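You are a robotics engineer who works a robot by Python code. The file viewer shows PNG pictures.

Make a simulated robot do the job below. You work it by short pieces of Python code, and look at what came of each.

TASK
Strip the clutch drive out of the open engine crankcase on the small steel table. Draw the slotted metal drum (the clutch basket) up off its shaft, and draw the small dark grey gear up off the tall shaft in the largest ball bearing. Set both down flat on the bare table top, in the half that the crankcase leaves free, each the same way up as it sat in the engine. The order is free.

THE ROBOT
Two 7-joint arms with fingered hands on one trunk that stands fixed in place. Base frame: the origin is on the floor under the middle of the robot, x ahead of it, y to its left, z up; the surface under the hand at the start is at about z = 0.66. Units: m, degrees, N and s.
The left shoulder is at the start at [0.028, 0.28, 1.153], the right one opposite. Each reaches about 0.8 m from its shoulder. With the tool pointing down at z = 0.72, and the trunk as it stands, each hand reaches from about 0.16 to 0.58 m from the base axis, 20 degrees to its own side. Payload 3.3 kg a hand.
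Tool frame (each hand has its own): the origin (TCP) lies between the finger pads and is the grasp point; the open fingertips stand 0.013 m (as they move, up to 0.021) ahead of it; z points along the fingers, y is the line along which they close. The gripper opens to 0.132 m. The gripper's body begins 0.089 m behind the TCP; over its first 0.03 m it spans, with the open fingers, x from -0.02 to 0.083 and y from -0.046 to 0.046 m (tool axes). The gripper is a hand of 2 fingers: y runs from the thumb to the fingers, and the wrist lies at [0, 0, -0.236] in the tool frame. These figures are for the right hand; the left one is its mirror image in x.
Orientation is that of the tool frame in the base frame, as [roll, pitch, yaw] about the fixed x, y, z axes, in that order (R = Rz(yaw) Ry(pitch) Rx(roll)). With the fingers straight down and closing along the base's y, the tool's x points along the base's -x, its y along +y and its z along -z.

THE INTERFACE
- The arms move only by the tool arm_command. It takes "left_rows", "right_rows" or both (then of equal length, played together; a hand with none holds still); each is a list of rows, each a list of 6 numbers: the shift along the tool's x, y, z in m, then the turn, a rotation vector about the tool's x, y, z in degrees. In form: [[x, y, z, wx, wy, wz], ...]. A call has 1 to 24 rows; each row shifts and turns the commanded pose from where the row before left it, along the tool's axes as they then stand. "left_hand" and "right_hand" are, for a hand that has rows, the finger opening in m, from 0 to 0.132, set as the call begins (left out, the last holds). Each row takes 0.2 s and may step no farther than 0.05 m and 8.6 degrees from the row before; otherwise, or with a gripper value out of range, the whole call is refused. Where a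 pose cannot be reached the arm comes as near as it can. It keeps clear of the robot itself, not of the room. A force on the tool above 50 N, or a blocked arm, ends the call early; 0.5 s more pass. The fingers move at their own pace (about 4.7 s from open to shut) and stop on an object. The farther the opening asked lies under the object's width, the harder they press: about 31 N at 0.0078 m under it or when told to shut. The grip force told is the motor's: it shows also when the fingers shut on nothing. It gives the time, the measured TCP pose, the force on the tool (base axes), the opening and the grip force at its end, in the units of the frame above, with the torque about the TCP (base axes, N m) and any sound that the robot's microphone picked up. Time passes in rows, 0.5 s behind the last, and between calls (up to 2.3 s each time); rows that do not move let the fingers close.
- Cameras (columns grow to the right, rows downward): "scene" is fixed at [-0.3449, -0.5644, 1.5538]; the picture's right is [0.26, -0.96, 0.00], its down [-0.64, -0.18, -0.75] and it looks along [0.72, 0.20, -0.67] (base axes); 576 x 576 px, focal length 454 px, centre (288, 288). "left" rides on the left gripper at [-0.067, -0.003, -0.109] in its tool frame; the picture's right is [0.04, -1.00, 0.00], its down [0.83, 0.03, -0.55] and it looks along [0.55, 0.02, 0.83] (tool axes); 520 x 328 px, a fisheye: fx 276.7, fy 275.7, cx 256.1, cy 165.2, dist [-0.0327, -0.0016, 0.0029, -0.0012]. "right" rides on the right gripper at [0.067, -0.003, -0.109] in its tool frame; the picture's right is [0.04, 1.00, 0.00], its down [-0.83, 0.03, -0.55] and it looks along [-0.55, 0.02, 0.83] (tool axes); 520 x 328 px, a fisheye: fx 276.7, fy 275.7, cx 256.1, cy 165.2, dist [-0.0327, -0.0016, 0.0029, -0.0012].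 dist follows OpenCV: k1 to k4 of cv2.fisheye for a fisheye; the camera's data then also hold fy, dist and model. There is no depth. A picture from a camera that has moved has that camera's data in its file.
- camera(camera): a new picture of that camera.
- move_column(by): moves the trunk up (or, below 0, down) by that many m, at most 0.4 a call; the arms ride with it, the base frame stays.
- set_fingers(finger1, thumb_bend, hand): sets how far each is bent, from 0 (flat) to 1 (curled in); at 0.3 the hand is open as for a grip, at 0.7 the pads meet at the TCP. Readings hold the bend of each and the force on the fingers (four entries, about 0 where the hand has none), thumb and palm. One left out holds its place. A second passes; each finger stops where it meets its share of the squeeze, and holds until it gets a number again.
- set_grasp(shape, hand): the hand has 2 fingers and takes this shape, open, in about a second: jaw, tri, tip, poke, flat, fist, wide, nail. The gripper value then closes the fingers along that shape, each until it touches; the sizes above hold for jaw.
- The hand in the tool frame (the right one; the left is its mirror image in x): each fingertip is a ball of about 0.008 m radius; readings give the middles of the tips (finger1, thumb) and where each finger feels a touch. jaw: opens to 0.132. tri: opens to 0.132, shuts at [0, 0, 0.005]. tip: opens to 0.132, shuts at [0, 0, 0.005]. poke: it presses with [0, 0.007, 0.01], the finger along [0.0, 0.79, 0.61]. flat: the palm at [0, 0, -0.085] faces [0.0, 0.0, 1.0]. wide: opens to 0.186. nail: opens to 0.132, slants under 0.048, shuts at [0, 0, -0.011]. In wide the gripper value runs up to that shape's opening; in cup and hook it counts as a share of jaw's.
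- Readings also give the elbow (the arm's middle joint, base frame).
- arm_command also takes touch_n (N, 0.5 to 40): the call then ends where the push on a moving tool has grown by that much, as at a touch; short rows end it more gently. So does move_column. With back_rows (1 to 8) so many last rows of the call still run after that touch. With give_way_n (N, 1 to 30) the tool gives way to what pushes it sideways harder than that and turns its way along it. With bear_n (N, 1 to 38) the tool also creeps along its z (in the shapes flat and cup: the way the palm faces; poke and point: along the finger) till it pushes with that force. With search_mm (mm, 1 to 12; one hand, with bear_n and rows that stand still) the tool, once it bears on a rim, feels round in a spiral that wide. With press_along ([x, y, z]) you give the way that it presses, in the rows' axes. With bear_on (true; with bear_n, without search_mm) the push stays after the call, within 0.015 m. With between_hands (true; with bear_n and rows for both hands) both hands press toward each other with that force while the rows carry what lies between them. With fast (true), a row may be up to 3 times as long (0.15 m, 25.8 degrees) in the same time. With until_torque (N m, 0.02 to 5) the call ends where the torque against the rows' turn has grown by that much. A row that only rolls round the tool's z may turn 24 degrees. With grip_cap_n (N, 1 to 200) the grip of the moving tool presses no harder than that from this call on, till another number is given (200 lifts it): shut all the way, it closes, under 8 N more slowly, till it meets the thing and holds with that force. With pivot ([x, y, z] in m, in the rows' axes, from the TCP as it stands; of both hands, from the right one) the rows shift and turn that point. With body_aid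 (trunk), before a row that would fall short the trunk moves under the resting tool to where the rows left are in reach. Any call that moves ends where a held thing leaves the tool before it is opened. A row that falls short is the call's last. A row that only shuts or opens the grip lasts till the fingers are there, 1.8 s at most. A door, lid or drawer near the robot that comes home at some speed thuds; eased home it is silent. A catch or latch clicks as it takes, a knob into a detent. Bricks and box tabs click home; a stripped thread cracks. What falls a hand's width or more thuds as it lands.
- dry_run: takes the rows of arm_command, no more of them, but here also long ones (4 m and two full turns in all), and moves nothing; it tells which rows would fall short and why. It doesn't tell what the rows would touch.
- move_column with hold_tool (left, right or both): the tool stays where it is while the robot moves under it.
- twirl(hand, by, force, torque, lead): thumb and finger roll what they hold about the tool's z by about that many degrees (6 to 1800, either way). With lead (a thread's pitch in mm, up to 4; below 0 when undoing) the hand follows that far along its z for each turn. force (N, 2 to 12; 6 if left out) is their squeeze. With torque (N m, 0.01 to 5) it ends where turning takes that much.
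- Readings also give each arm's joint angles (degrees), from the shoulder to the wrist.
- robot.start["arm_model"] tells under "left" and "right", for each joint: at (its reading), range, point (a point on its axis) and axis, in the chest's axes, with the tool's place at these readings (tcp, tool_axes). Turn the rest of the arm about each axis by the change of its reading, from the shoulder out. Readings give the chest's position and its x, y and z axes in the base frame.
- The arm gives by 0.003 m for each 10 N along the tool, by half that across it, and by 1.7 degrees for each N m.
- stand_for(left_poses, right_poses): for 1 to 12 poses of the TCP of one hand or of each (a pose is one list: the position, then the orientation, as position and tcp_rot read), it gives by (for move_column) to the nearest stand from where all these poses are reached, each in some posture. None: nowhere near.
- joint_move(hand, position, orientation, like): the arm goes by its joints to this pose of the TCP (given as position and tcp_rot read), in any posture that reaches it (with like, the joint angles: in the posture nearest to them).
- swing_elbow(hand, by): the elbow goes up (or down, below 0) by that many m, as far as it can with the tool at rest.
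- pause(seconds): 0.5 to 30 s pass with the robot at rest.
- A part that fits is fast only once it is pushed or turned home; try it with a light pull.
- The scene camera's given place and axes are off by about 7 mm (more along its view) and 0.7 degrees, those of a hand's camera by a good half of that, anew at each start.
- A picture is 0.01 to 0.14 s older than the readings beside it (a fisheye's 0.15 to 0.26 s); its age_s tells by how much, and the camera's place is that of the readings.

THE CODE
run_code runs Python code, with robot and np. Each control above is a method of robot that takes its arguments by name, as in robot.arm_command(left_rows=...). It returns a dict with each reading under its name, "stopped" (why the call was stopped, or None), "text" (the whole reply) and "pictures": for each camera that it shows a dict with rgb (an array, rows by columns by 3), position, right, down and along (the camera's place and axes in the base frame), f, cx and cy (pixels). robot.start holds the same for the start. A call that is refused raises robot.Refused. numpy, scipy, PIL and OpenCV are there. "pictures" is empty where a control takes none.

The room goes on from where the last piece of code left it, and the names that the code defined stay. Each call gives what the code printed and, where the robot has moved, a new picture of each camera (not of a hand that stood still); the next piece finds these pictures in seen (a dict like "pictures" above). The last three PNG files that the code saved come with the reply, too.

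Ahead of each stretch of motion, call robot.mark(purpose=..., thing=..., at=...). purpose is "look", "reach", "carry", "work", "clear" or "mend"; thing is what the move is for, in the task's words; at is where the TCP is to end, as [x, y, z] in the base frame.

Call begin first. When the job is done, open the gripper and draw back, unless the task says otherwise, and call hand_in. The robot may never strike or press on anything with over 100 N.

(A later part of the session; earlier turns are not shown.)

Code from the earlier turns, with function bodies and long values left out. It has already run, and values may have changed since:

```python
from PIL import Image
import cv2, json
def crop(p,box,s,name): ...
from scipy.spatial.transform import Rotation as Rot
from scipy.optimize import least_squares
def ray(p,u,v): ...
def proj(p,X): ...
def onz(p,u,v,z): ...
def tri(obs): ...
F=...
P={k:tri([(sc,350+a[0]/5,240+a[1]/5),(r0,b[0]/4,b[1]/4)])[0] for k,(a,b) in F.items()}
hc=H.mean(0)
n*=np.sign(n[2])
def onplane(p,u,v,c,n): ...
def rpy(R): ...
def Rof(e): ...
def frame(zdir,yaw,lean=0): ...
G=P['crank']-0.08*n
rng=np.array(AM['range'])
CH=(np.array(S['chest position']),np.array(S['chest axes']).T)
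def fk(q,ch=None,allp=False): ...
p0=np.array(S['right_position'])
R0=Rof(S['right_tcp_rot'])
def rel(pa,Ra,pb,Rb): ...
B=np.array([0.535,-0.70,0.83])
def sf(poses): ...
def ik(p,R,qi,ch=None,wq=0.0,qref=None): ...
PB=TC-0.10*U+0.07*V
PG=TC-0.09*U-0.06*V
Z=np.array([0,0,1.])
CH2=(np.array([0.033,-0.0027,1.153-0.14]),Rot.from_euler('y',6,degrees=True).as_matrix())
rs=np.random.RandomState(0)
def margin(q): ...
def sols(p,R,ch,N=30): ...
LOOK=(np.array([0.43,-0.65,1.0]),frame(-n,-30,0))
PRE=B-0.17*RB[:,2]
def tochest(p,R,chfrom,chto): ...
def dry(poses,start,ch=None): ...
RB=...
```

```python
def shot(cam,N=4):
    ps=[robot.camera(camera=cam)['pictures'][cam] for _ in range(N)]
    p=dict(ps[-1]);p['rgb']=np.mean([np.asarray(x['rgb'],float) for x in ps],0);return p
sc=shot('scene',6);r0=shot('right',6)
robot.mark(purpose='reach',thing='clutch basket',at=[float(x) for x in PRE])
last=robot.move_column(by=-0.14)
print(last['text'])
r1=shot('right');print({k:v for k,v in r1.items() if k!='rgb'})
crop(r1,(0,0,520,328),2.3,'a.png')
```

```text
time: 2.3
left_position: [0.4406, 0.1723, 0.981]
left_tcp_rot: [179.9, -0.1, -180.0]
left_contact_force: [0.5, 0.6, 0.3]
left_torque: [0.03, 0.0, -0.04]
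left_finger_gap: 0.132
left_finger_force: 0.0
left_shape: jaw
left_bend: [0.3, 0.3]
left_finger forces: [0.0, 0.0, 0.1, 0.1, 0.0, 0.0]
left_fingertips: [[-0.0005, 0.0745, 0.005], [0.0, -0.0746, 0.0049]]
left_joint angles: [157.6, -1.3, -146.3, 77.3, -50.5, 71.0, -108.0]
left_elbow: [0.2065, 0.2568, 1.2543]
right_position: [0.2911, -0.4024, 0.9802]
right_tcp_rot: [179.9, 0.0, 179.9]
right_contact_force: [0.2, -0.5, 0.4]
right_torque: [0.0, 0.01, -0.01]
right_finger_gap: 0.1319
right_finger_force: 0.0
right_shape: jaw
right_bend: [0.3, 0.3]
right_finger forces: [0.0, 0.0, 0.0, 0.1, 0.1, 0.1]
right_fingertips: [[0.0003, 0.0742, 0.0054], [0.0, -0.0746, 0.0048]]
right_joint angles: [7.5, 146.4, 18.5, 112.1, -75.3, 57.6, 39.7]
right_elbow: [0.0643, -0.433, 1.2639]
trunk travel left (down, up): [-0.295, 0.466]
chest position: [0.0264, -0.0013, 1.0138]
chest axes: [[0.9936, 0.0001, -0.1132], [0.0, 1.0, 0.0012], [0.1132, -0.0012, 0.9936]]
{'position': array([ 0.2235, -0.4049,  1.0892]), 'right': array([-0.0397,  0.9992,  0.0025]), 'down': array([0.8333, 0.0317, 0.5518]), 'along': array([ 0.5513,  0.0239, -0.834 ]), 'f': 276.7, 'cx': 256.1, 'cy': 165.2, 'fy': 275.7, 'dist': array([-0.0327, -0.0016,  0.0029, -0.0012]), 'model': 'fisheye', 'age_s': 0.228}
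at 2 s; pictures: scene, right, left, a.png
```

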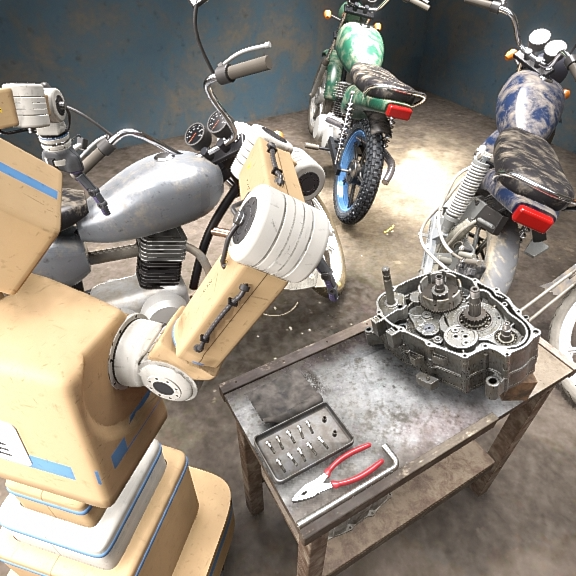

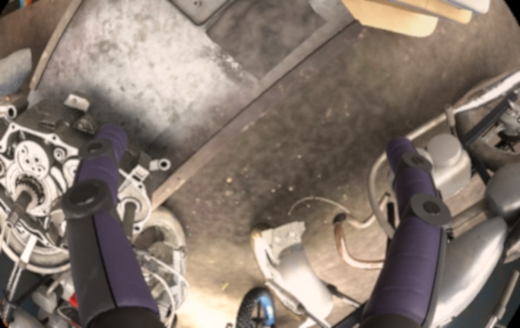

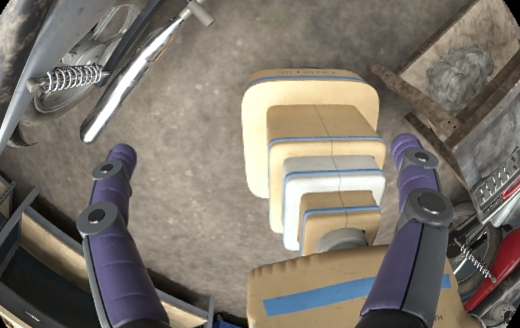

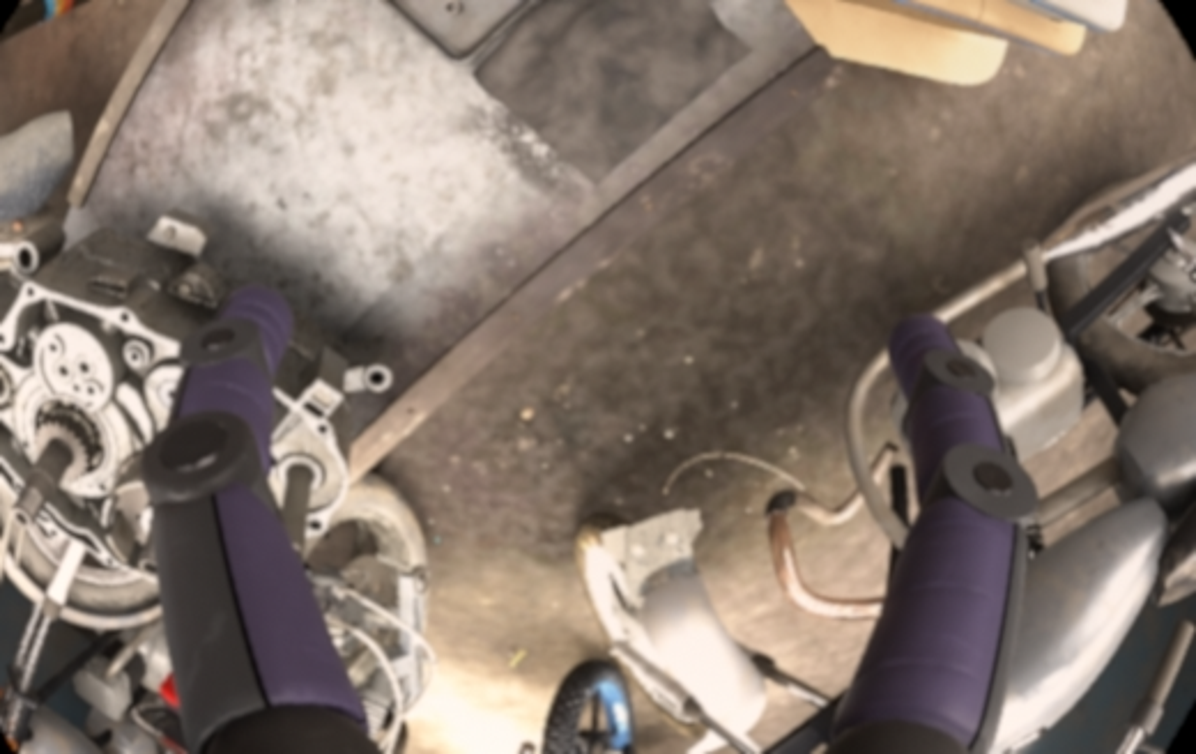

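```python
def cur(): return np.array(last['right_position']),Rof(last['right_tcp_rot'])
p,R=cur()
CAMt=R.T@(r1['position']-p);CAMR=R.T@np.c_[r1['right'],r1['down'],r1['along']];print(CAMt,CAMR)
def camat(p,R):
    c={k:r1[k] for k in ['f','fy','cx','cy','dist','model']};M=R@CAMR
    c.update(position=p+R@CAMt,right=M[:,0],down=M[:,1],along=M[:,2]);return c
for yaw in [-28,-35,-40]:
  for lean in [15,20,27]:
    for pp in [PRE,np.array([0.44,-0.635,0.955])]:
        R_=frame(-n,yaw,-lean);c=camat(pp,R_)
        print(yaw,lean,pp,proj(c,np.array([G,P['crank'],B,P['kick']])).round(0).tolist(),dry([(pp,R_)],cur()))
```

```text
[ 0.0676 -0.0024 -0.109 ] [[ 0.0414 -0.8332 -0.5513]
 [ 0.9991  0.0341  0.0234]
 [-0.0008 -0.5517  0.834 ]]
-28 15 [ 0.4605 -0.6215  0.9611] [[161.0, 76.0], [137.0, 122.0], [254.0, 103.0], [379.0, 103.0]] every row is in reach
-28 15 [ 0.44  -0.635  0.955] [[178.0, 89.0], [158.0, 139.0], [273.0, 118.0], [400.0, 126.0]] every row is in reach
-28 20 [ 0.4605 -0.6215  0.9611] [[160.0, 63.0], [137.0, 112.0], [255.0, 89.0], [381.0, 96.0]] every row is in reach
-28 20 [ 0.44  -0.635  0.955] [[177.0, 76.0], [158.0, 129.0], [273.0, 104.0], [402.0, 120.0]] every row is in reach
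-28 27 [ 0.4605 -0.6215  0.9611] [[158.0, 44.0], [135.0, 98.0], [256.0, 70.0], [384.0, 87.0]] every row is in reach
-28 27 [ 0.44  -0.635  0.955] [[176.0, 57.0], [158.0, 114.0], [274.0, 85.0], [404.0, 111.0]] every row is in reach
-35 15 [ 0.4605 -0.6215  0.9611] [[169.0, 85.0], [148.0, 132.0], [263.0, 103.0], [384.0, 91.0]] every row is in reach
-35 15 [ 0.44  -0.635  0.955] [[187.0, 96.0], [169.0, 147.0], [283.0, 116.0], [408.0, 113.0]] every row is in reach
-35 20 [ 0.4605 -0.6215  0.9611] [[168.0, 71.0], [147.0, 122.0], [264.0, 89.0], [386.0, 85.0]] every row is in reach
-35 20 [ 0.44  -0.635  0.955] [[186.0, 83.0], [170.0, 136.0], [284.0, 103.0], [410.0, 107.0]] every row is in reach
-35 27 [ 0.4605 -0.6215  0.9611] [[167.0, 52.0], [147.0, 107.0], [265.0, 70.0], [390.0, 76.0]] every row is in reach
-35 27 [ 0.44  -0.635  0.955] [[186.0, 64.0], [169.0, 121.0], [285.0, 84.0], [414.0, 100.0]] every row is in reach
-40 15 [ 0.4605 -0.6215  0.9611] [[175.0, 91.0], [155.0, 139.0], [269.0, 102.0], [386.0, 82.0]] every row is in reach
-40 15 [ 0.44  -0.635  0.955] [[193.0, 101.0], [178.0, 152.0], [290.0, 114.0], [413.0, 103.0]] every row is in reach
-40 20 [ 0.4605 -0.6215  0.9611] [[174.0, 77.0], [155.0, 128.0], [270.0, 89.0], [389.0, 76.0]] every row is in reach
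-40 20 [ 0.44  -0.635  0.955] [[193.0, 87.0], [178.0, 141.0], [291.0, 101.0], [416.0, 97.0]] every row is in reach
-40 27 [ 0.4605 -0.6215  0.9611] [[173.0, 58.0], [155.0, 113.0], [271.0, 70.0], [394.0, 68.0]] every row is in reach
-40 27 [ 0.44  -0.635  0.955] [[193.0, 68.0], [178.0, 126.0], [293.0, 82.0], [420.0, 91.0]] every row is in reach
at 2 s; pictures: scene
```

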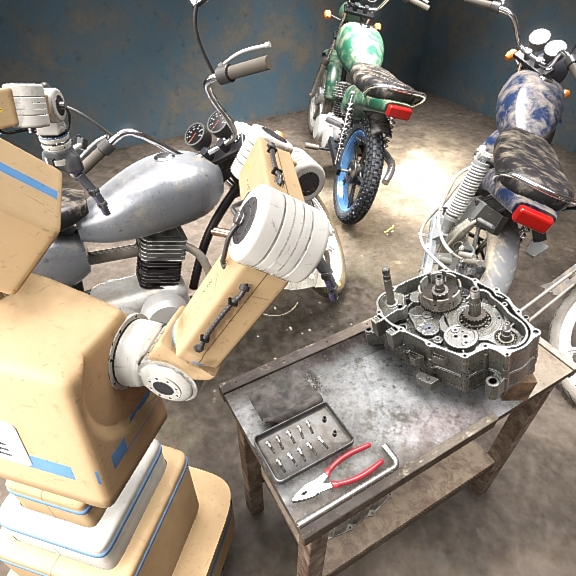

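```python
from scipy.spatial.transform import Slerp
from scipy.interpolate import CubicSpline, PchipInterpolator
CMD=cur()
def path(poses,step=0.035,ang=6.0,start=None,ease=True,N=None):
    P_=[start or CMD]+list(poses)
    d=[max(np.linalg.norm(b[0]-a[0])/step,np.degrees(Rot.from_matrix(a[1].T@b[1]).magnitude())/ang,1e-3) for a,b in zip(P_,P_[1:])]
    s=np.r_[0,np.cumsum(d)]
    N=N or int(np.ceil(s[-1]*(1.25 if ease else 1)))
    t=np.arange(1,N+1)/N
    if ease: t=0.5*t+0.5*(3*t**2-2*t**3)
    t=np.minimum(t*s[-1],s[-1])
    pos=PchipInterpolator(s,np.array([x[0] for x in P_]))(t)
    rot=Slerp(s,Rot.from_matrix(np.array([x[1] for x in P_])))(t).as_matrix()
    return list(zip(pos,rot))
def torows(pl,start=None):
    a=start or CMD;rows=[]
    for b in pl: rows.append(rel(*a,*b));a=b
    return rows
def brief(r):
    print('t',r['time'],'stopped',r['stopped'])
    for k in ['position','tcp_rot','contact_force','torque','finger_gap','finger_force','finger forces','fingertips','joint angles']: print('  ',k,r['right_'+k])
    print('   chest',r['chest position'])
    for l in r['text'].split('\n'):
        if not l.startswith(('left_','time','trunk','chest','right_position','right_tcp','right_contact','right_torque','right_finger_','right_finger forces','right_fingertips','right_joint','right_elbow','right_shape')): print('  >',l)
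def play(pl,**kw):
    global last,CMD
    last=robot.arm_command(right_rows=torows(pl),**kw)
    CMD=pl[-1] if not last['stopped'] else cur()
    brief(last);p,R=cur()
    print('   err',p-pl[-1][0],Rot.from_matrix(pl[-1][1].T@R).as_rotvec(degrees=True))
PRE=np.array([0.455,-0.635,0.955]);RPRE=frame(-n,-32,-20)
pl=path([(PRE,RPRE)]);print(len(pl),robot.dry_run(right_rows=torows(pl))['text'])
robot.mark(purpose='reach',thing='clutch basket',at=PRE.tolist())
play(pl)
r2=shot('right',6);s2=shot('scene');pose2=cur()
crop(r2,(100,0,440,220),4,'a.png')
crop(s2,(350,200,576,420),5,'b.png')
```

```text
11 every row is in reach
right fingertips at the last pose, as now bent (base frame): [[0.497, -0.576, 0.938], [0.416, -0.696, 0.969]]
t 5.6 stopped None
   position [0.4551, -0.6321, 0.9596]
   tcp_rot [-165.8, 30.7, 152.9]
   contact_force [-0.3, -1.1, 0.1]
   torque [-0.04, -0.03, -0.01]
   finger_gap 0.1319
   finger_force 0.0
   finger forces [0.1, 0.1, 0.0, 0.0, 0.0, 0.0]
   fingertips [[0.0003, 0.0742, 0.0054], [0.0, -0.0746, 0.0048]]
   joint angles [-14.7, 137.0, 13.9, 80.9, -67.5, 13.8, 47.7]
   chest [0.0261, -0.0016, 1.0135]
  > right_bend: [0.3, 0.3]
  > right joints allow a turn about the tool's z of: [130.0, -230.0]
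   err [0.0001 0.0029 0.0046] [ 0.047   0.0912 -0.0311]
at 6 s; pictures: scene, right, a.png, b.png
```

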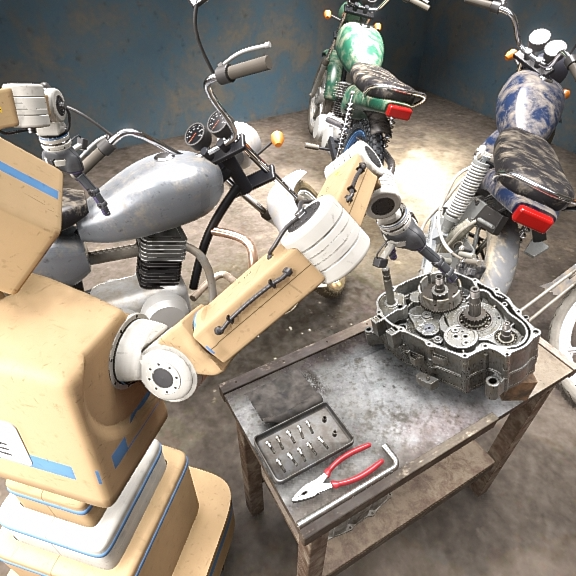

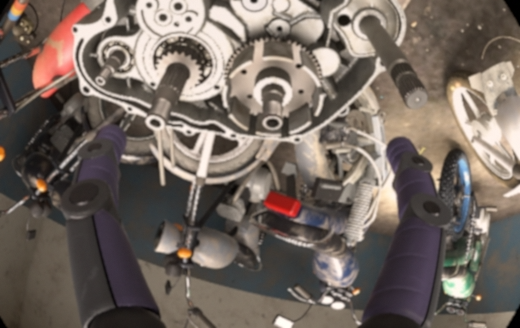

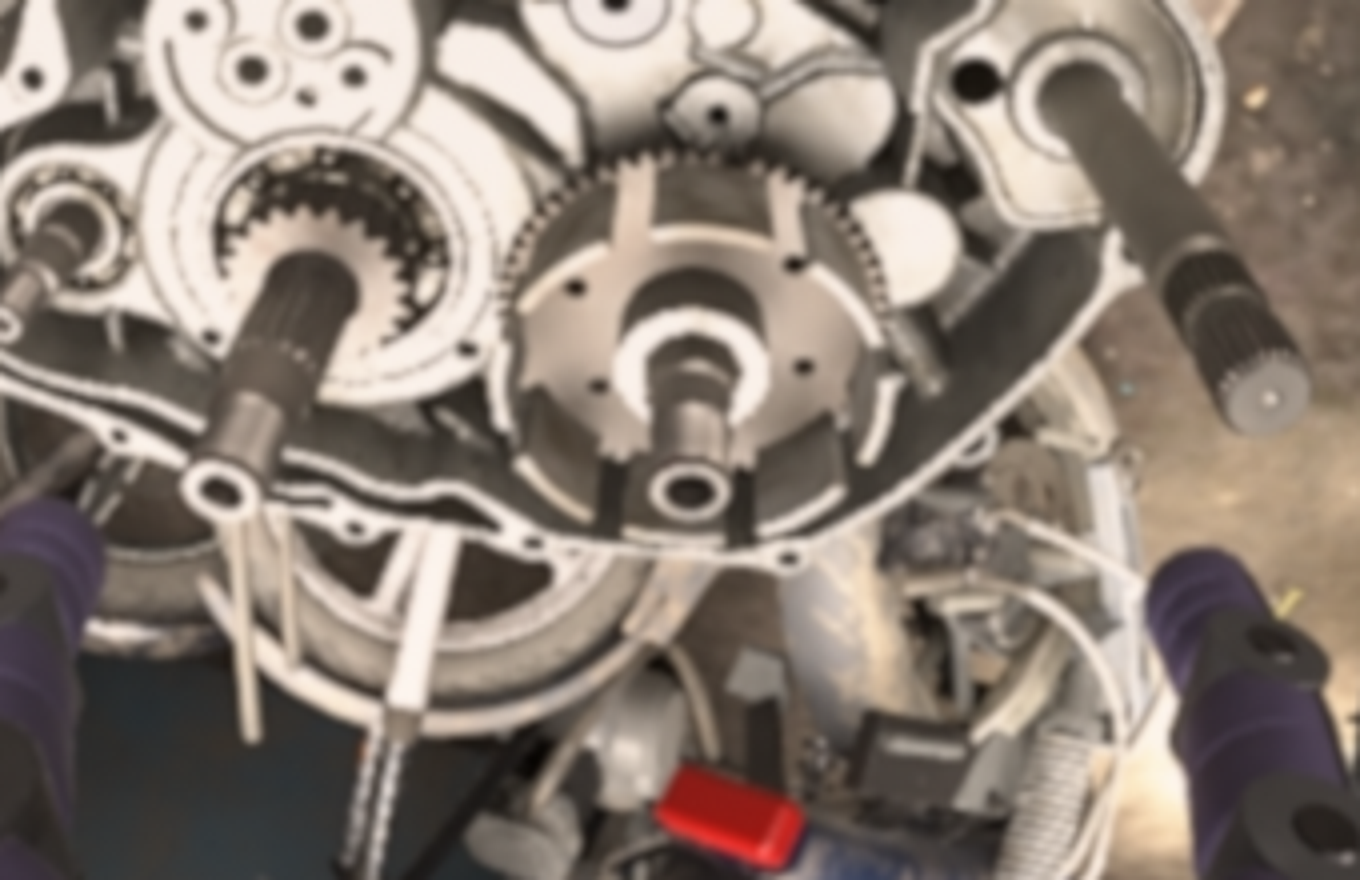

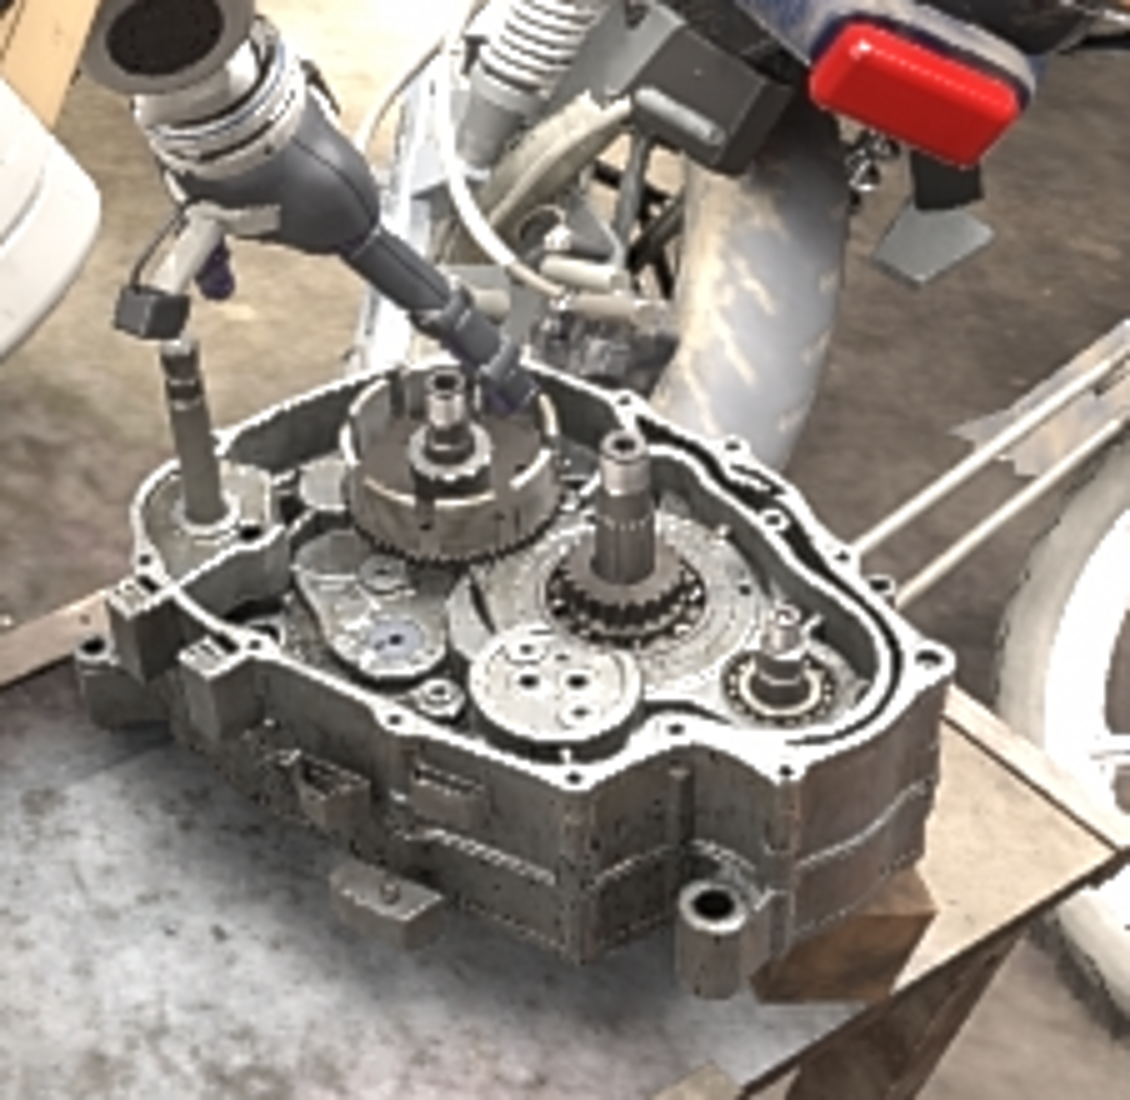

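```python
c=robot.camera(camera='right');print(c['text']);print({k:v for k,v in r2.items() if k!='rgb'})
print(camat(*pose2)['position'],camat(PRE,RPRE)['position'])
crop(r1,(0,80,200,260),6,'a.png')
crop(r2,(60,0,260,170),6,'b.png')
crop(r2,(210,0,440,170),6,'c.png')
```

```text
taken
{'position': array([ 0.3652, -0.5589,  1.0161]), 'right': array([ 0.5218,  0.8212, -0.231 ]), 'down': array([ 0.4747, -0.0546,  0.8784]), 'along': array([ 0.7088, -0.568 , -0.4183]), 'f': 276.7, 'cx': 256.1, 'cy': 165.2, 'fy': 275.7, 'dist': array([-0.0327, -0.0016,  0.0029, -0.0012]), 'model': 'fisheye', 'age_s': 0.219}
[ 0.3662 -0.5592  1.0165] [ 0.3659 -0.5621  1.0117]
at 6 s; pictures: a.png, b.png, c.png
```

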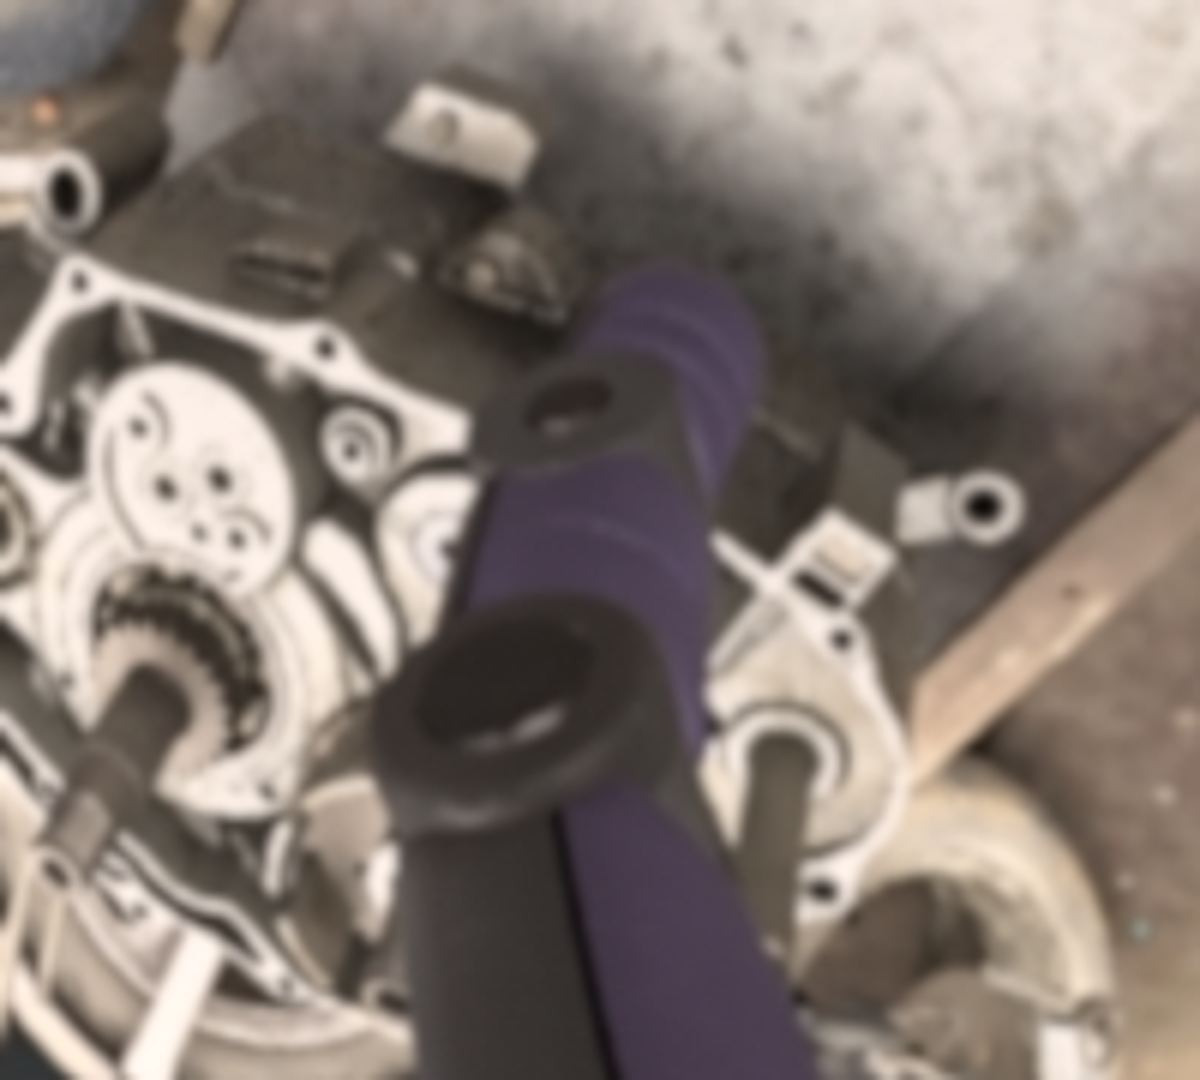

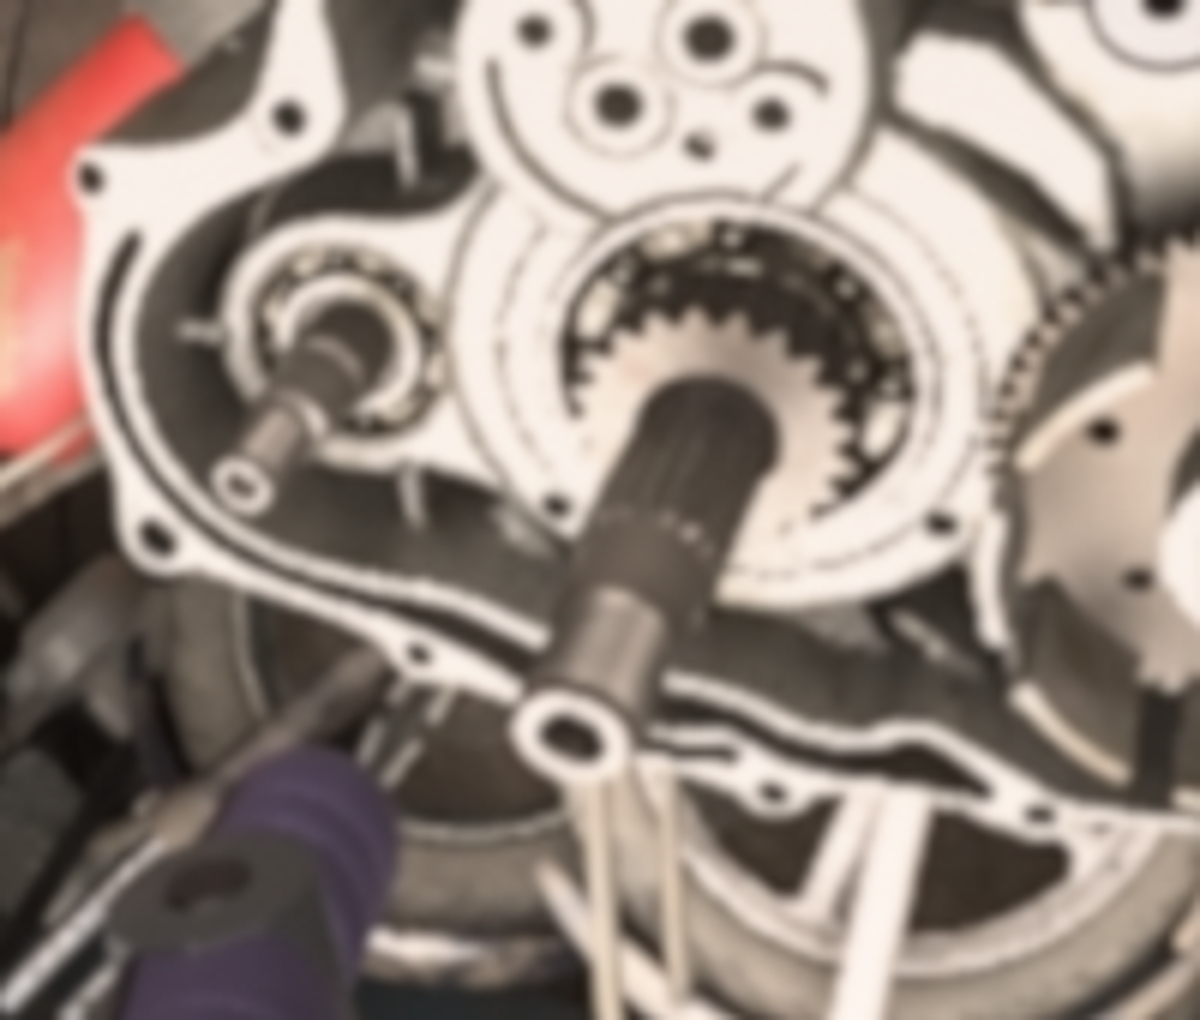

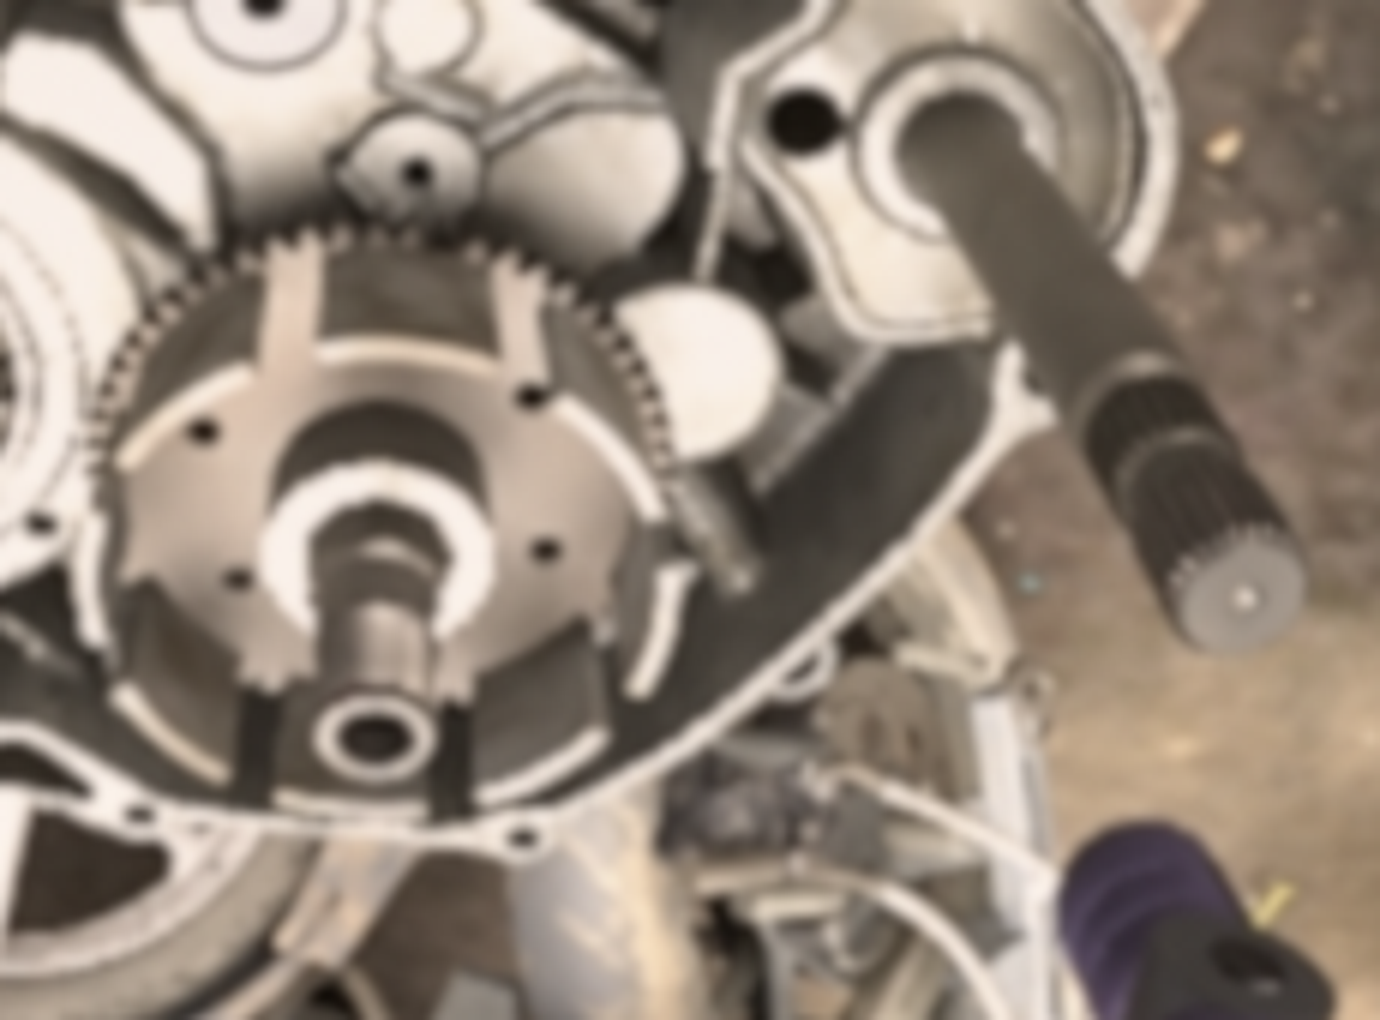

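```python
from scipy import ndimage as ndi
def gray(p): return np.asarray(p['rgb'],float).mean(2)
def refine(p,u,v,r=2.2):
    g=gray(p);u0,v0=u,v
    for _ in range(8):
        dx,dy=np.meshgrid(np.linspace(-r,r,15),np.linspace(-r,r,15));m=dx**2+dy**2<=r*r
        a=ndi.map_coordinates(g,[v+dy-.5,u+dx-.5],order=3,mode='nearest')
        w=np.clip(np.percentile(a[m],60)-a,0,None)*m
        u+=(w*dx).sum()/w.sum();v+=(w*dy).sum()/w.sum()
    return (u,v) if np.hypot(u-u0,v-v0)<0.8 else (u0,v0)
s_=lambda x,y:('sc',350+x/5,240+y/5); a_=lambda x,y:('r0',x/4,y/4); d_=lambda x,y:('r1',x/6,80+y/6)
b_=lambda x,y:('r2',60+x/6,y/6); c_=lambda x,y:('r2',210+x/6,y/6)
OB={k:[s_(*a),a_(*b)] for k,(a,b) in F.items()}
def add(k,*o): OB.setdefault(k,[]).extend(o)
add('crank',b_(571,738),d_(57,868));add('bal',b_(242,486));add('h2',b_(90,178));add('h6',b_(288,118));add('h3',b_(157,540))
add('h7',b_(418,653),s_(844,355));add('h8',b_(773,793),s_(733,246));add('h9',b_(1039,813),s_(625,201));add('h10',c_(521,836),s_(480,149))
add('w1',b_(709,39),d_(219,479));add('w2',b_(619,105),d_(166,488));add('w3',b_(534,31),s_(581,512),d_(139,427),a_(266,452));add('w4',b_(770,114),s_(526,450),d_(237,539),a_(319,518))
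add('m1',b_(556,505),s_(745,389),d_(67,686));add('m2',b_(940,523),d_(266,791));add('bshaft',c_(375,736),s_(445,182));add('kick',c_(1240,594))
add('khole',c_(803,122),s_(250,332),a_(574,615));add('p1',c_(416,173),s_(381,377))
add('lug1',d_(66,192));add('h1',d_(80,281));add('h4',d_(325,347));add('lug2',d_(983,507));add('h11',d_(841,639),s_(145,359),a_(660,563));add('p3',d_(352,449),s_(437,492),a_(392,465))
VW={'sc':sc,'r0':r0,'r1':r1,'r2':r2}
OBR={k:[(vn,)+(refine(VW[vn],u,v) if k not in('kick',) and not(vn=='r2' and k in('crank','bshaft','khole')) else (u,v)) for vn,u,v in o] for k,o in OB.items()}
def adj(p,x):
    c=dict(p);M=np.c_[p['right'],p['down'],p['along']];uu,_,vv=np.linalg.svd(M);M=uu@vv
    c['position']=np.array(p['position'])+M@x[:3];M=M@Rot.from_rotvec(x[3:6]).as_matrix()
    c['right'],c['down'],c['along']=M.T;return c
def bundle(extra=None):
    global XS,XH,PP,CV
    keys=list(OBR);hv=[v for v in VW if v!='sc']
    X0=np.array([tri([(VW[vn],u,v) for vn,u,v in OBR[k]])[0] for k in keys])
    def cams(x):
        C={'sc':adj(sc,x[:6])}
        for i,v in enumerate(hv): C[v]=adj(adj(VW[v],x[6:12]),x[12+6*i:18+6*i])
        return C
    m=12+6*len(hv)
    def f(x):
        C=cams(x);X=x[m:].reshape(-1,3);e=[]
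        for k,Xk in zip(keys,X):
            for vn,u,v in OBR[k]: e+=list((proj(C[vn],Xk)[0]-[u,v])/0.35)
        e+=list(x[:3]/0.007)+list(x[3:6]/np.radians(.7))+list(x[6:9]/0.004)+list(x[9:12]/np.radians(.4))
        for i in range(len(hv)): e+=list(x[12+6*i:15+6*i]/0.0006)+list(x[15+6*i:18+6*i]/np.radians(.12))
        if extra: e+=list(extra(x[:6],x[6:12]))
        return np.array(e)
    s=least_squares(f,np.r_[np.zeros(m),X0.ravel()],loss='soft_l1',x_scale=0.001)
    XS,XH=s.x[:6],s.x[6:12];PP=dict(zip(keys,s.x[m:].reshape(-1,3)));CV=cams(s.x)
    print('scene',XS[:3],np.degrees(XS[3:]),'hand',XH[:3],np.degrees(XH[3:]),'rms',np.sqrt(np.mean(s.fun**2)))
    for i,v in enumerate(hv): print(v,s.x[12+6*i:15+6*i],np.degrees(s.x[15+6*i:18+6*i]))
    return s
def planefit():
    global hc,n
    H=np.array([PP[k] for k in PP if k[0]=='h']);hc=H.mean(0);n=np.linalg.svd(H-hc)[2][2];n*=np.sign(n[2]);print('n',n,np.degrees(np.arccos(n[2])))
bundle();planefit()
for k in PP: print(k,PP[k],round((PP[k]-hc)@n,4),[(vn,np.round(proj(CV[vn],PP[k])[0]-[u,v],1).tolist()) for vn,u,v in OBR[k]])
tips=np.array(last['right_fingertips']);TW=pose2[0]+tips@pose2[1].T
print('tips in r2',proj(r2,TW),proj(adj(r2,XH),TW),'scene',(proj(sc,TW)-[350,200])*5,(proj(CV['sc'],TW)-[350,200])*5)
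```

```text
scene [-0.003  -0.0003  0.0014] [ 0.3629 -0.1855 -0.2713] hand [ 0.0008 -0.0001  0.0044] [ 0.05    0.325  -0.2686] rms 0.478820807414695
r0 [-0.     -0.0003  0.0001] [0.1043 0.0042 0.037 ]
r1 [ 0.0002  0.0004 -0.0001] [-0.105   0.0074 -0.0382]
r2 [-0.0002 -0.0001  0.0001] [ 0.0048  0.0111 -0.0193]
n [-0.0854  0.2578  0.9624] 15.759797078438035
crank [ 0.4628 -0.7506  0.9112] 0.0747 [('sc', [0.1, 0.1]), ('r0', [0.2, 0.0]), ('r2', [0.0, -0.2]), ('r1', [-0.4, 0.8])]
lug1 [ 0.3472 -0.8212  0.7654] -0.0739 [('sc', [-0.0, 0.1]), ('r0', [0.1, -0.1]), ('r1', [-0.1, 0.1])]
lug2 [ 0.4794 -0.5457  0.7117] -0.0659 [('sc', [0.1, -0.0]), ('r0', [-0.0, -0.2]), ('r1', [0.1, 0.1])]
kick [ 0.5026 -0.559   0.8946] 0.1047 [('sc', [-0.5, -0.0]), ('r0', [0.0, -0.1]), ('r2', [-0.1, 0.1])]
h1 [ 0.3488 -0.7505  0.8234] -0.0001 [('sc', [0.0, -0.0]), ('r0', [0.1, -0.0]), ('r1', [-0.0, 0.0])]
h2 [ 0.3548 -0.828   0.8448] 0.0 [('sc', [0.2, -0.2]), ('r0', [0.1, 0.1]), ('r2', [-0.0, -0.2])]
h3 [ 0.4161 -0.8819  0.8652] 0.0006 [('sc', [-0.1, 0.1]), ('r0', [-0.0, -0.1]), ('r2', [0.0, 0.1])]
h4 [ 0.3776 -0.6798  0.8068] -0.0002 [('sc', [0.0, 0.0]), ('r0', [-0.0, -0.1]), ('r1', [0.0, 0.1])]
h5 [ 0.4194 -0.6178  0.7936] -0.0005 [('sc', [-0.1, 0.1]), ('r0', [-0.1, 0.0])]
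h6 [ 0.376  -0.7887  0.8361] -0.0 [('sc', [0.1, -0.1]), ('r0', [0.1, 0.0]), ('r2', [-0.0, -0.1])]
w1 [ 0.4147 -0.7354  0.8091] -0.0156 [('sc', [-0.0, 0.0]), ('r0', [0.1, -0.0]), ('r2', [-0.1, 0.1]), ('r1', [0.1, -0.0])]
w2 [ 0.4147 -0.7547  0.8143] -0.0155 [('sc', [-0.1, 0.1]), ('r0', [0.1, -0.2]), ('r2', [-0.1, 0.2]), ('r1', [0.1, -0.0])]
bal [ 0.4149 -0.8226  0.875 ] 0.0254 [('sc', [-0.2, 0.2]), ('r0', [-0.5, 0.2]), ('r2', [0.0, -0.0])]
h7 [ 0.4733 -0.8546  0.8621] -0.0002 [('r2', [0.0, 0.0]), ('sc', [-0.0, 0.0])]
h8 [ 0.5428 -0.8145  0.8577] -0.0001 [('r2', [0.0, 0.0]), ('sc', [-0.0, 0.0])]
h9 [ 0.5749 -0.77    0.8485] -0.0002 [('r2', [0.0, 0.0]), ('sc', [-0.0, 0.1])]
h10 [ 0.6163 -0.7055  0.8352] 0.0 [('r2', [-0.0, -0.0]), ('sc', [0.0, -0.0])]
w3 [ 0.3951 -0.7556  0.8158] -0.0126 [('r2', [0.0, 0.0]), ('sc', [0.0, -0.0]), ('r1', [-0.1, 0.0]), ('r0', [0.1, -0.0])]
w4 [ 0.4314 -0.7341  0.8124] -0.0135 [('r2', [-0.0, 0.0]), ('sc', [0.0, -0.0]), ('r1', [0.1, 0.1]), ('r0', [0.1, -0.1])]
m1 [ 0.4718 -0.8221  0.8348] -0.018 [('r2', [0.1, 0.2]), ('sc', [-0.1, -0.1]), ('r1', [-0.1, -0.6])]
m2 [ 0.518  -0.7628  0.8201] -0.0209 [('r2', [0.0, 0.0]), ('r1', [-0.1, -0.0])]
bshaft [ 0.5278 -0.6815  0.8779] 0.0549 [('r2', [0.0, 0.0]), ('sc', [-0.0, 0.1])]
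khole [ 0.4997 -0.6098  0.789 ] -0.0097 [('r2', [0.0, -0.1]), ('sc', [0.1, -0.0]), ('r0', [0.0, 0.1])]
p1 [ 0.493  -0.6751  0.7842] -0.0307 [('r2', [0.1, -0.2]), ('sc', [1.0, -0.4])]
h11 [ 0.4714 -0.5622  0.7846] 0.0007 [('r1', [0.1, -0.0]), ('sc', [-0.1, 0.0]), ('r0', [-0.1, 0.0])]
p3 [ 0.4181 -0.7011  0.787 ] -0.0283 [('r1', [0.1, -0.3]), ('sc', [-0.2, 0.0]), ('r0', [-0.7, 0.5])]
tips in r2 [[393.7151 158.3106]
 [114.3637 149.9057]] [[394.8572 159.0936]
 [107.7399 149.1256]] scene [[210.3759 260.0515]
 [504.4458 364.1522]] [[226.0213 277.2584]
 [521.5436 382.9461]]
at 6 s; pictures: none, as the robot has not moved
```

```python
def cropg(p,box,s,name,gam=1.0,marks=None,lines=None):
    a=(np.clip(np.asarray(p['rgb'],float)/255,0,1)**gam*255).astype(np.uint8)
    im=Image.fromarray(a).crop(box);im=np.array(im.resize((int(im.width*s),int(im.height*s)),Image.BICUBIC))
    for pts,col in (lines or []):
        q=(proj(p,pts)-box[:2])*s;cv2.polylines(im,[np.round(q*8).astype(np.int32)],False,col,1,cv2.LINE_AA,3)
    for pts,col in (marks or []):
        for q in (proj(p,pts)-box[:2])*s: cv2.circle(im,(int(q[0]),int(q[1])),3,col,-1)
    if name: Image.fromarray(im).save(name)
    return im
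avg=dict(r2);avg['rgb']=(r0['rgb']+r1['rgb']+r2['rgb'])/3
Image.fromarray(np.hstack([cropg(avg,(50,110,140,240),7,None,0.6),cropg(avg,(375,110,465,240),7,None,0.6)])).save('a.png')
cropg(sc,(405,260,505,340),12,'b.png',0.8);
```

```text
at 6 s; pictures: a.png, b.png
```

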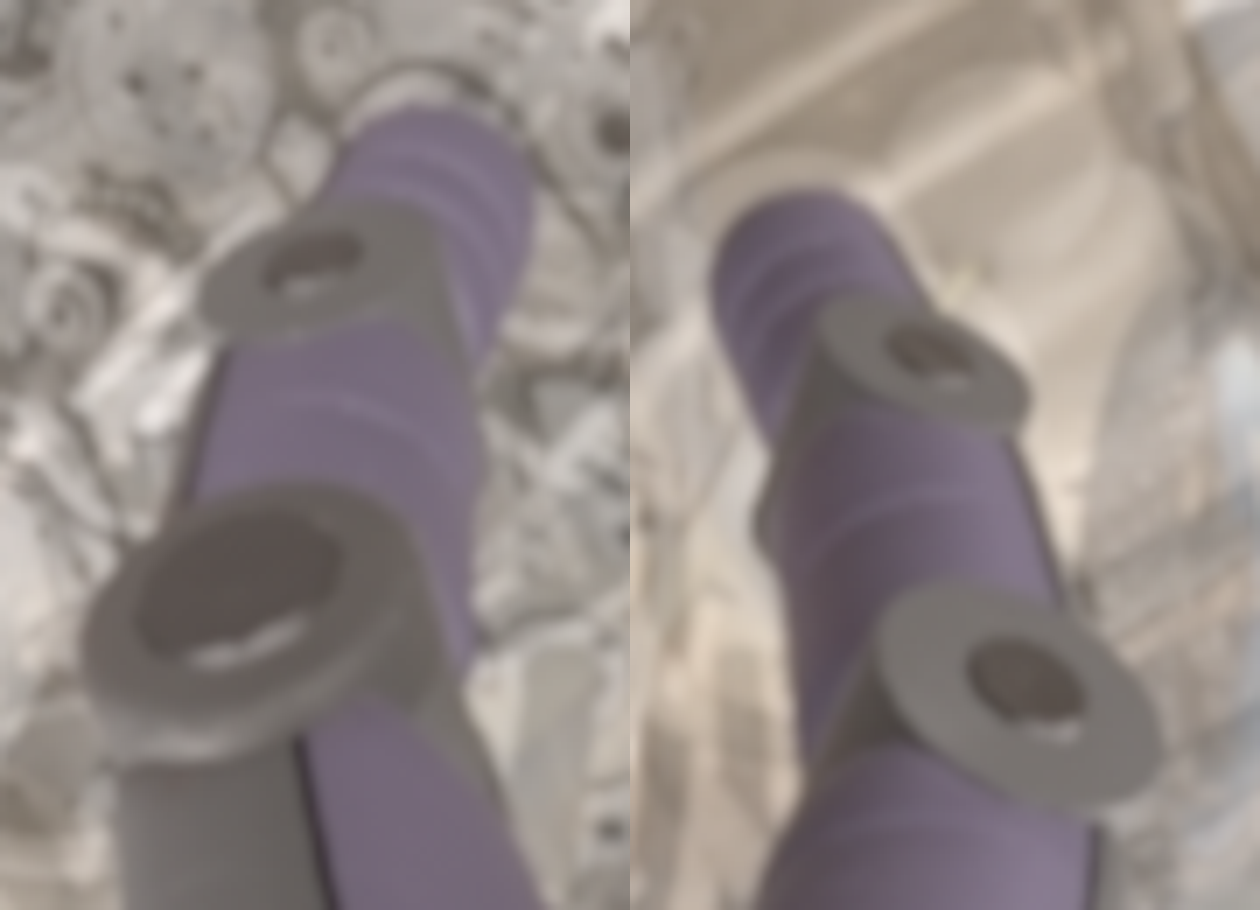

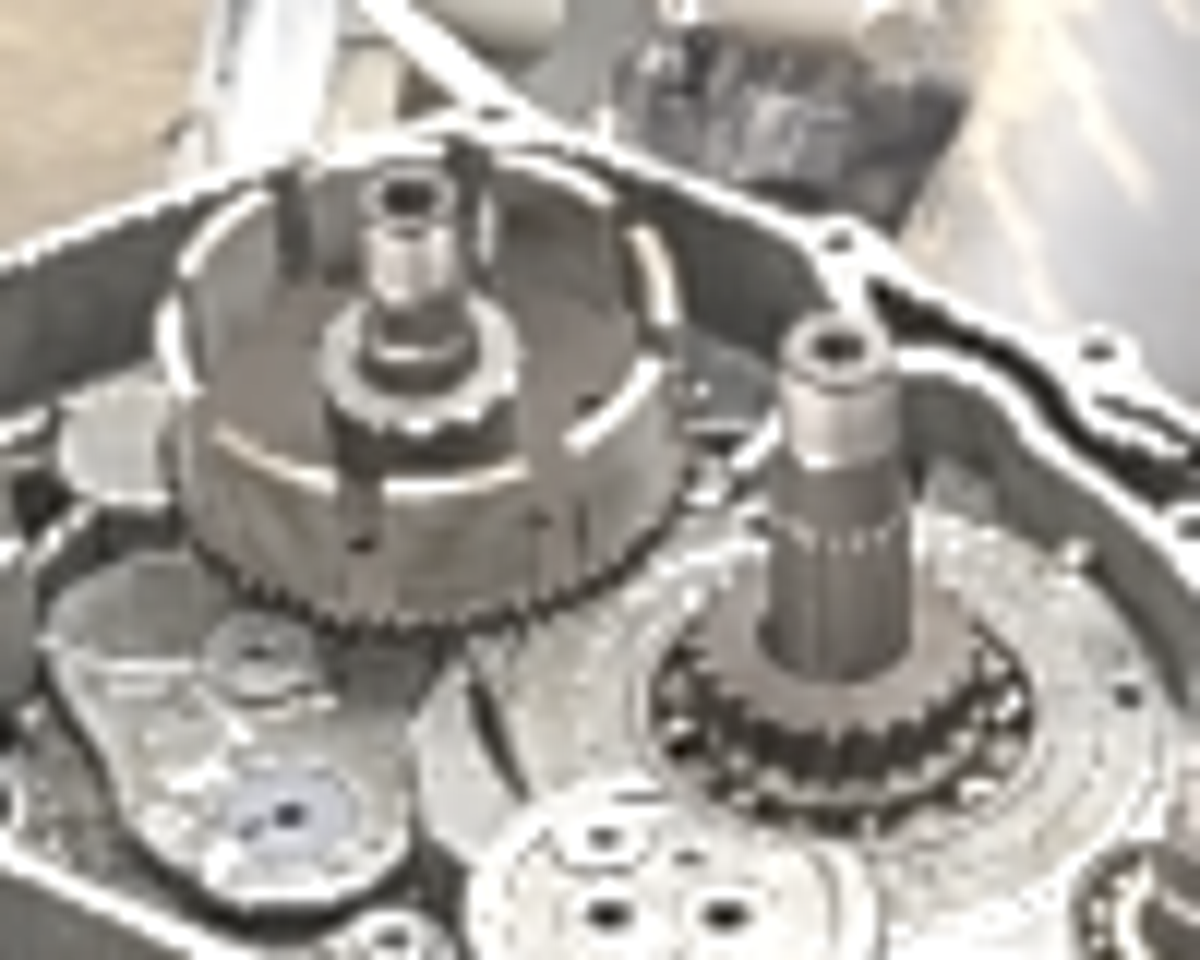

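```python
TOOLCAM=camat(np.zeros(3),np.eye(3));TOOLCAM['position']=np.array([0.0675,-0.0025,-0.109])
def extra(xs,xh):
    c=adj(TOOLCAM,xh);q=proj(c,np.array([[0.004,-0.0662,0.006],[0.003,0.0668,0.006]]))
    return [((q[0,0]+q[1,0])/2-256.35)/1.5,((q[1,0]-q[0,0])-260.5)/5]
bundle(extra);planefit();print(extra(XS,XH))
S_=lambda x,y:('sc',405+x/12,260+y/12)
CI={'rim':[c_(*q) for q in [(122,462),(180,405),(248,376),(322,353),(400,346),(495,360),(560,403),(620,455),(658,512),(680,570),(668,635),(638,690),(603,738),(545,776),(480,797),(420,810),(280,800),(228,780),(170,742),(122,695),(98,640),(88,575),(93,515)]]+[S_(*q) for q in [(215,432),(270,468),(330,484),(385,487),(455,483),(525,468),(570,445),(620,410),(655,365),(668,320),(660,275),(635,228),(610,200),(560,172),(500,157),(268,187),(220,222),(185,270),(168,330),(185,390)]],
'hub':[c_(*q) for q in [(262,555),(290,495),(378,463),(465,495),(493,555),(470,612),(290,612)]]+[S_(*q) for q in [(322,365),(520,355),(420,432),(350,410),(495,405)]],
'gtop':[b_(*q) for q in [(572,395),(582,365),(610,338),(648,318),(695,308),(742,315),(787,330),(822,357),(846,390),(857,427),(855,463),(838,497)]]+[S_(*q) for q in [(690,650),(985,640),(835,738),(730,705),(945,705)]],
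'gbore':[b_(*q) for q in [(640,415),(665,385),(705,375),(750,390),(778,435)]]+[S_(*q) for q in [(762,640),(785,672),(835,684),(885,675),(912,645)]]}
def basis(n):
    e1=np.array([1.,0,0]);e1-=n*(e1@n);e1/=np.linalg.norm(e1);return e1,np.cross(n,e1)
def fitc(ob,c0,r0_,freen=False):
    def f(x):
        nn=n if not freen else (n+np.r_[x[4:6],0])/np.linalg.norm(n+np.r_[x[4:6],0])
        return [np.linalg.norm(onplane(CV[vn],u,v,x[:3],nn)-x[:3])-x[3] for vn,u,v in ob]
    s=least_squares(f,np.r_[c0,r0_,[0,0] if freen else []],x_scale=0.001);return s.x,np.std(s.fun)
for k,top in [('rim','bshaft'),('hub','bshaft'),('gtop','crank'),('gbore','crank')]:
    x,e=fitc(CI[k],PP[top]-(0.04 if top=='bshaft' else 0.075)*n,{'rim':.05,'hub':.018,'gtop':.027,'gbore':.013}[k]);a=PP[top]-x[:3]
    print(k,x,'e',round(e,5),'h',round((x[:3]-hc)@n,4),'axis',a/np.linalg.norm(a),np.linalg.norm(a),PP[top])
x,e=fitc(CI['rim'],PP['bshaft']-0.04*n,.05,True);print(x,e)
```

```text
scene [-0.002  -0.      0.0025] [ 0.3728 -0.1453 -0.189 ] hand [-0.0017 -0.0001  0.0038] [ 0.0826  0.3335 -0.1807] rms 0.4838605857833016
r0 [ 0.     -0.0003  0.0001] [0.13   0.0202 0.0464]
r1 [ 0.0003  0.0004 -0.0002] [-0.0996  0.0053 -0.031 ]
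r2 [-0.0002 -0.      0.0002] [-0.0044  0.0082 -0.0278]
n [-0.0846  0.2561  0.9629] 15.64841272375402
[np.float64(-0.2343880545934288), np.float64(0.5471119708143874)]
rim [ 0.5281 -0.6902  0.8496  0.0472] e 0.0007 h 0.0242 axis [-0.0801  0.2429  0.9667] 0.03046787700976049 [ 0.5256 -0.6828  0.879 ]
hub [ 0.5299 -0.6944  0.8366  0.019 ] e 0.00034 h 0.0105 axis [-0.0967  0.263   0.9599] 0.04418480164783594 [ 0.5256 -0.6828  0.879 ]
gtop [ 0.4669 -0.7696  0.8401  0.0255] e 0.00039 h -0.0 axis [-0.0827  0.2422  0.9667] 0.07456192524723475 [ 0.4607 -0.7516  0.9122]
gbore [ 0.4668 -0.7701  0.8407  0.0128] e 0.00025 h 0.0004 axis [-0.0817  0.2495  0.9649] 0.07410288053724541 [ 0.4607 -0.7516  0.9122]
[ 0.5279 -0.6901  0.8496  0.0466 -0.0264  0.0198] 0.0005024831550810439
at 6 s; pictures: none, as the robot has not moved
```

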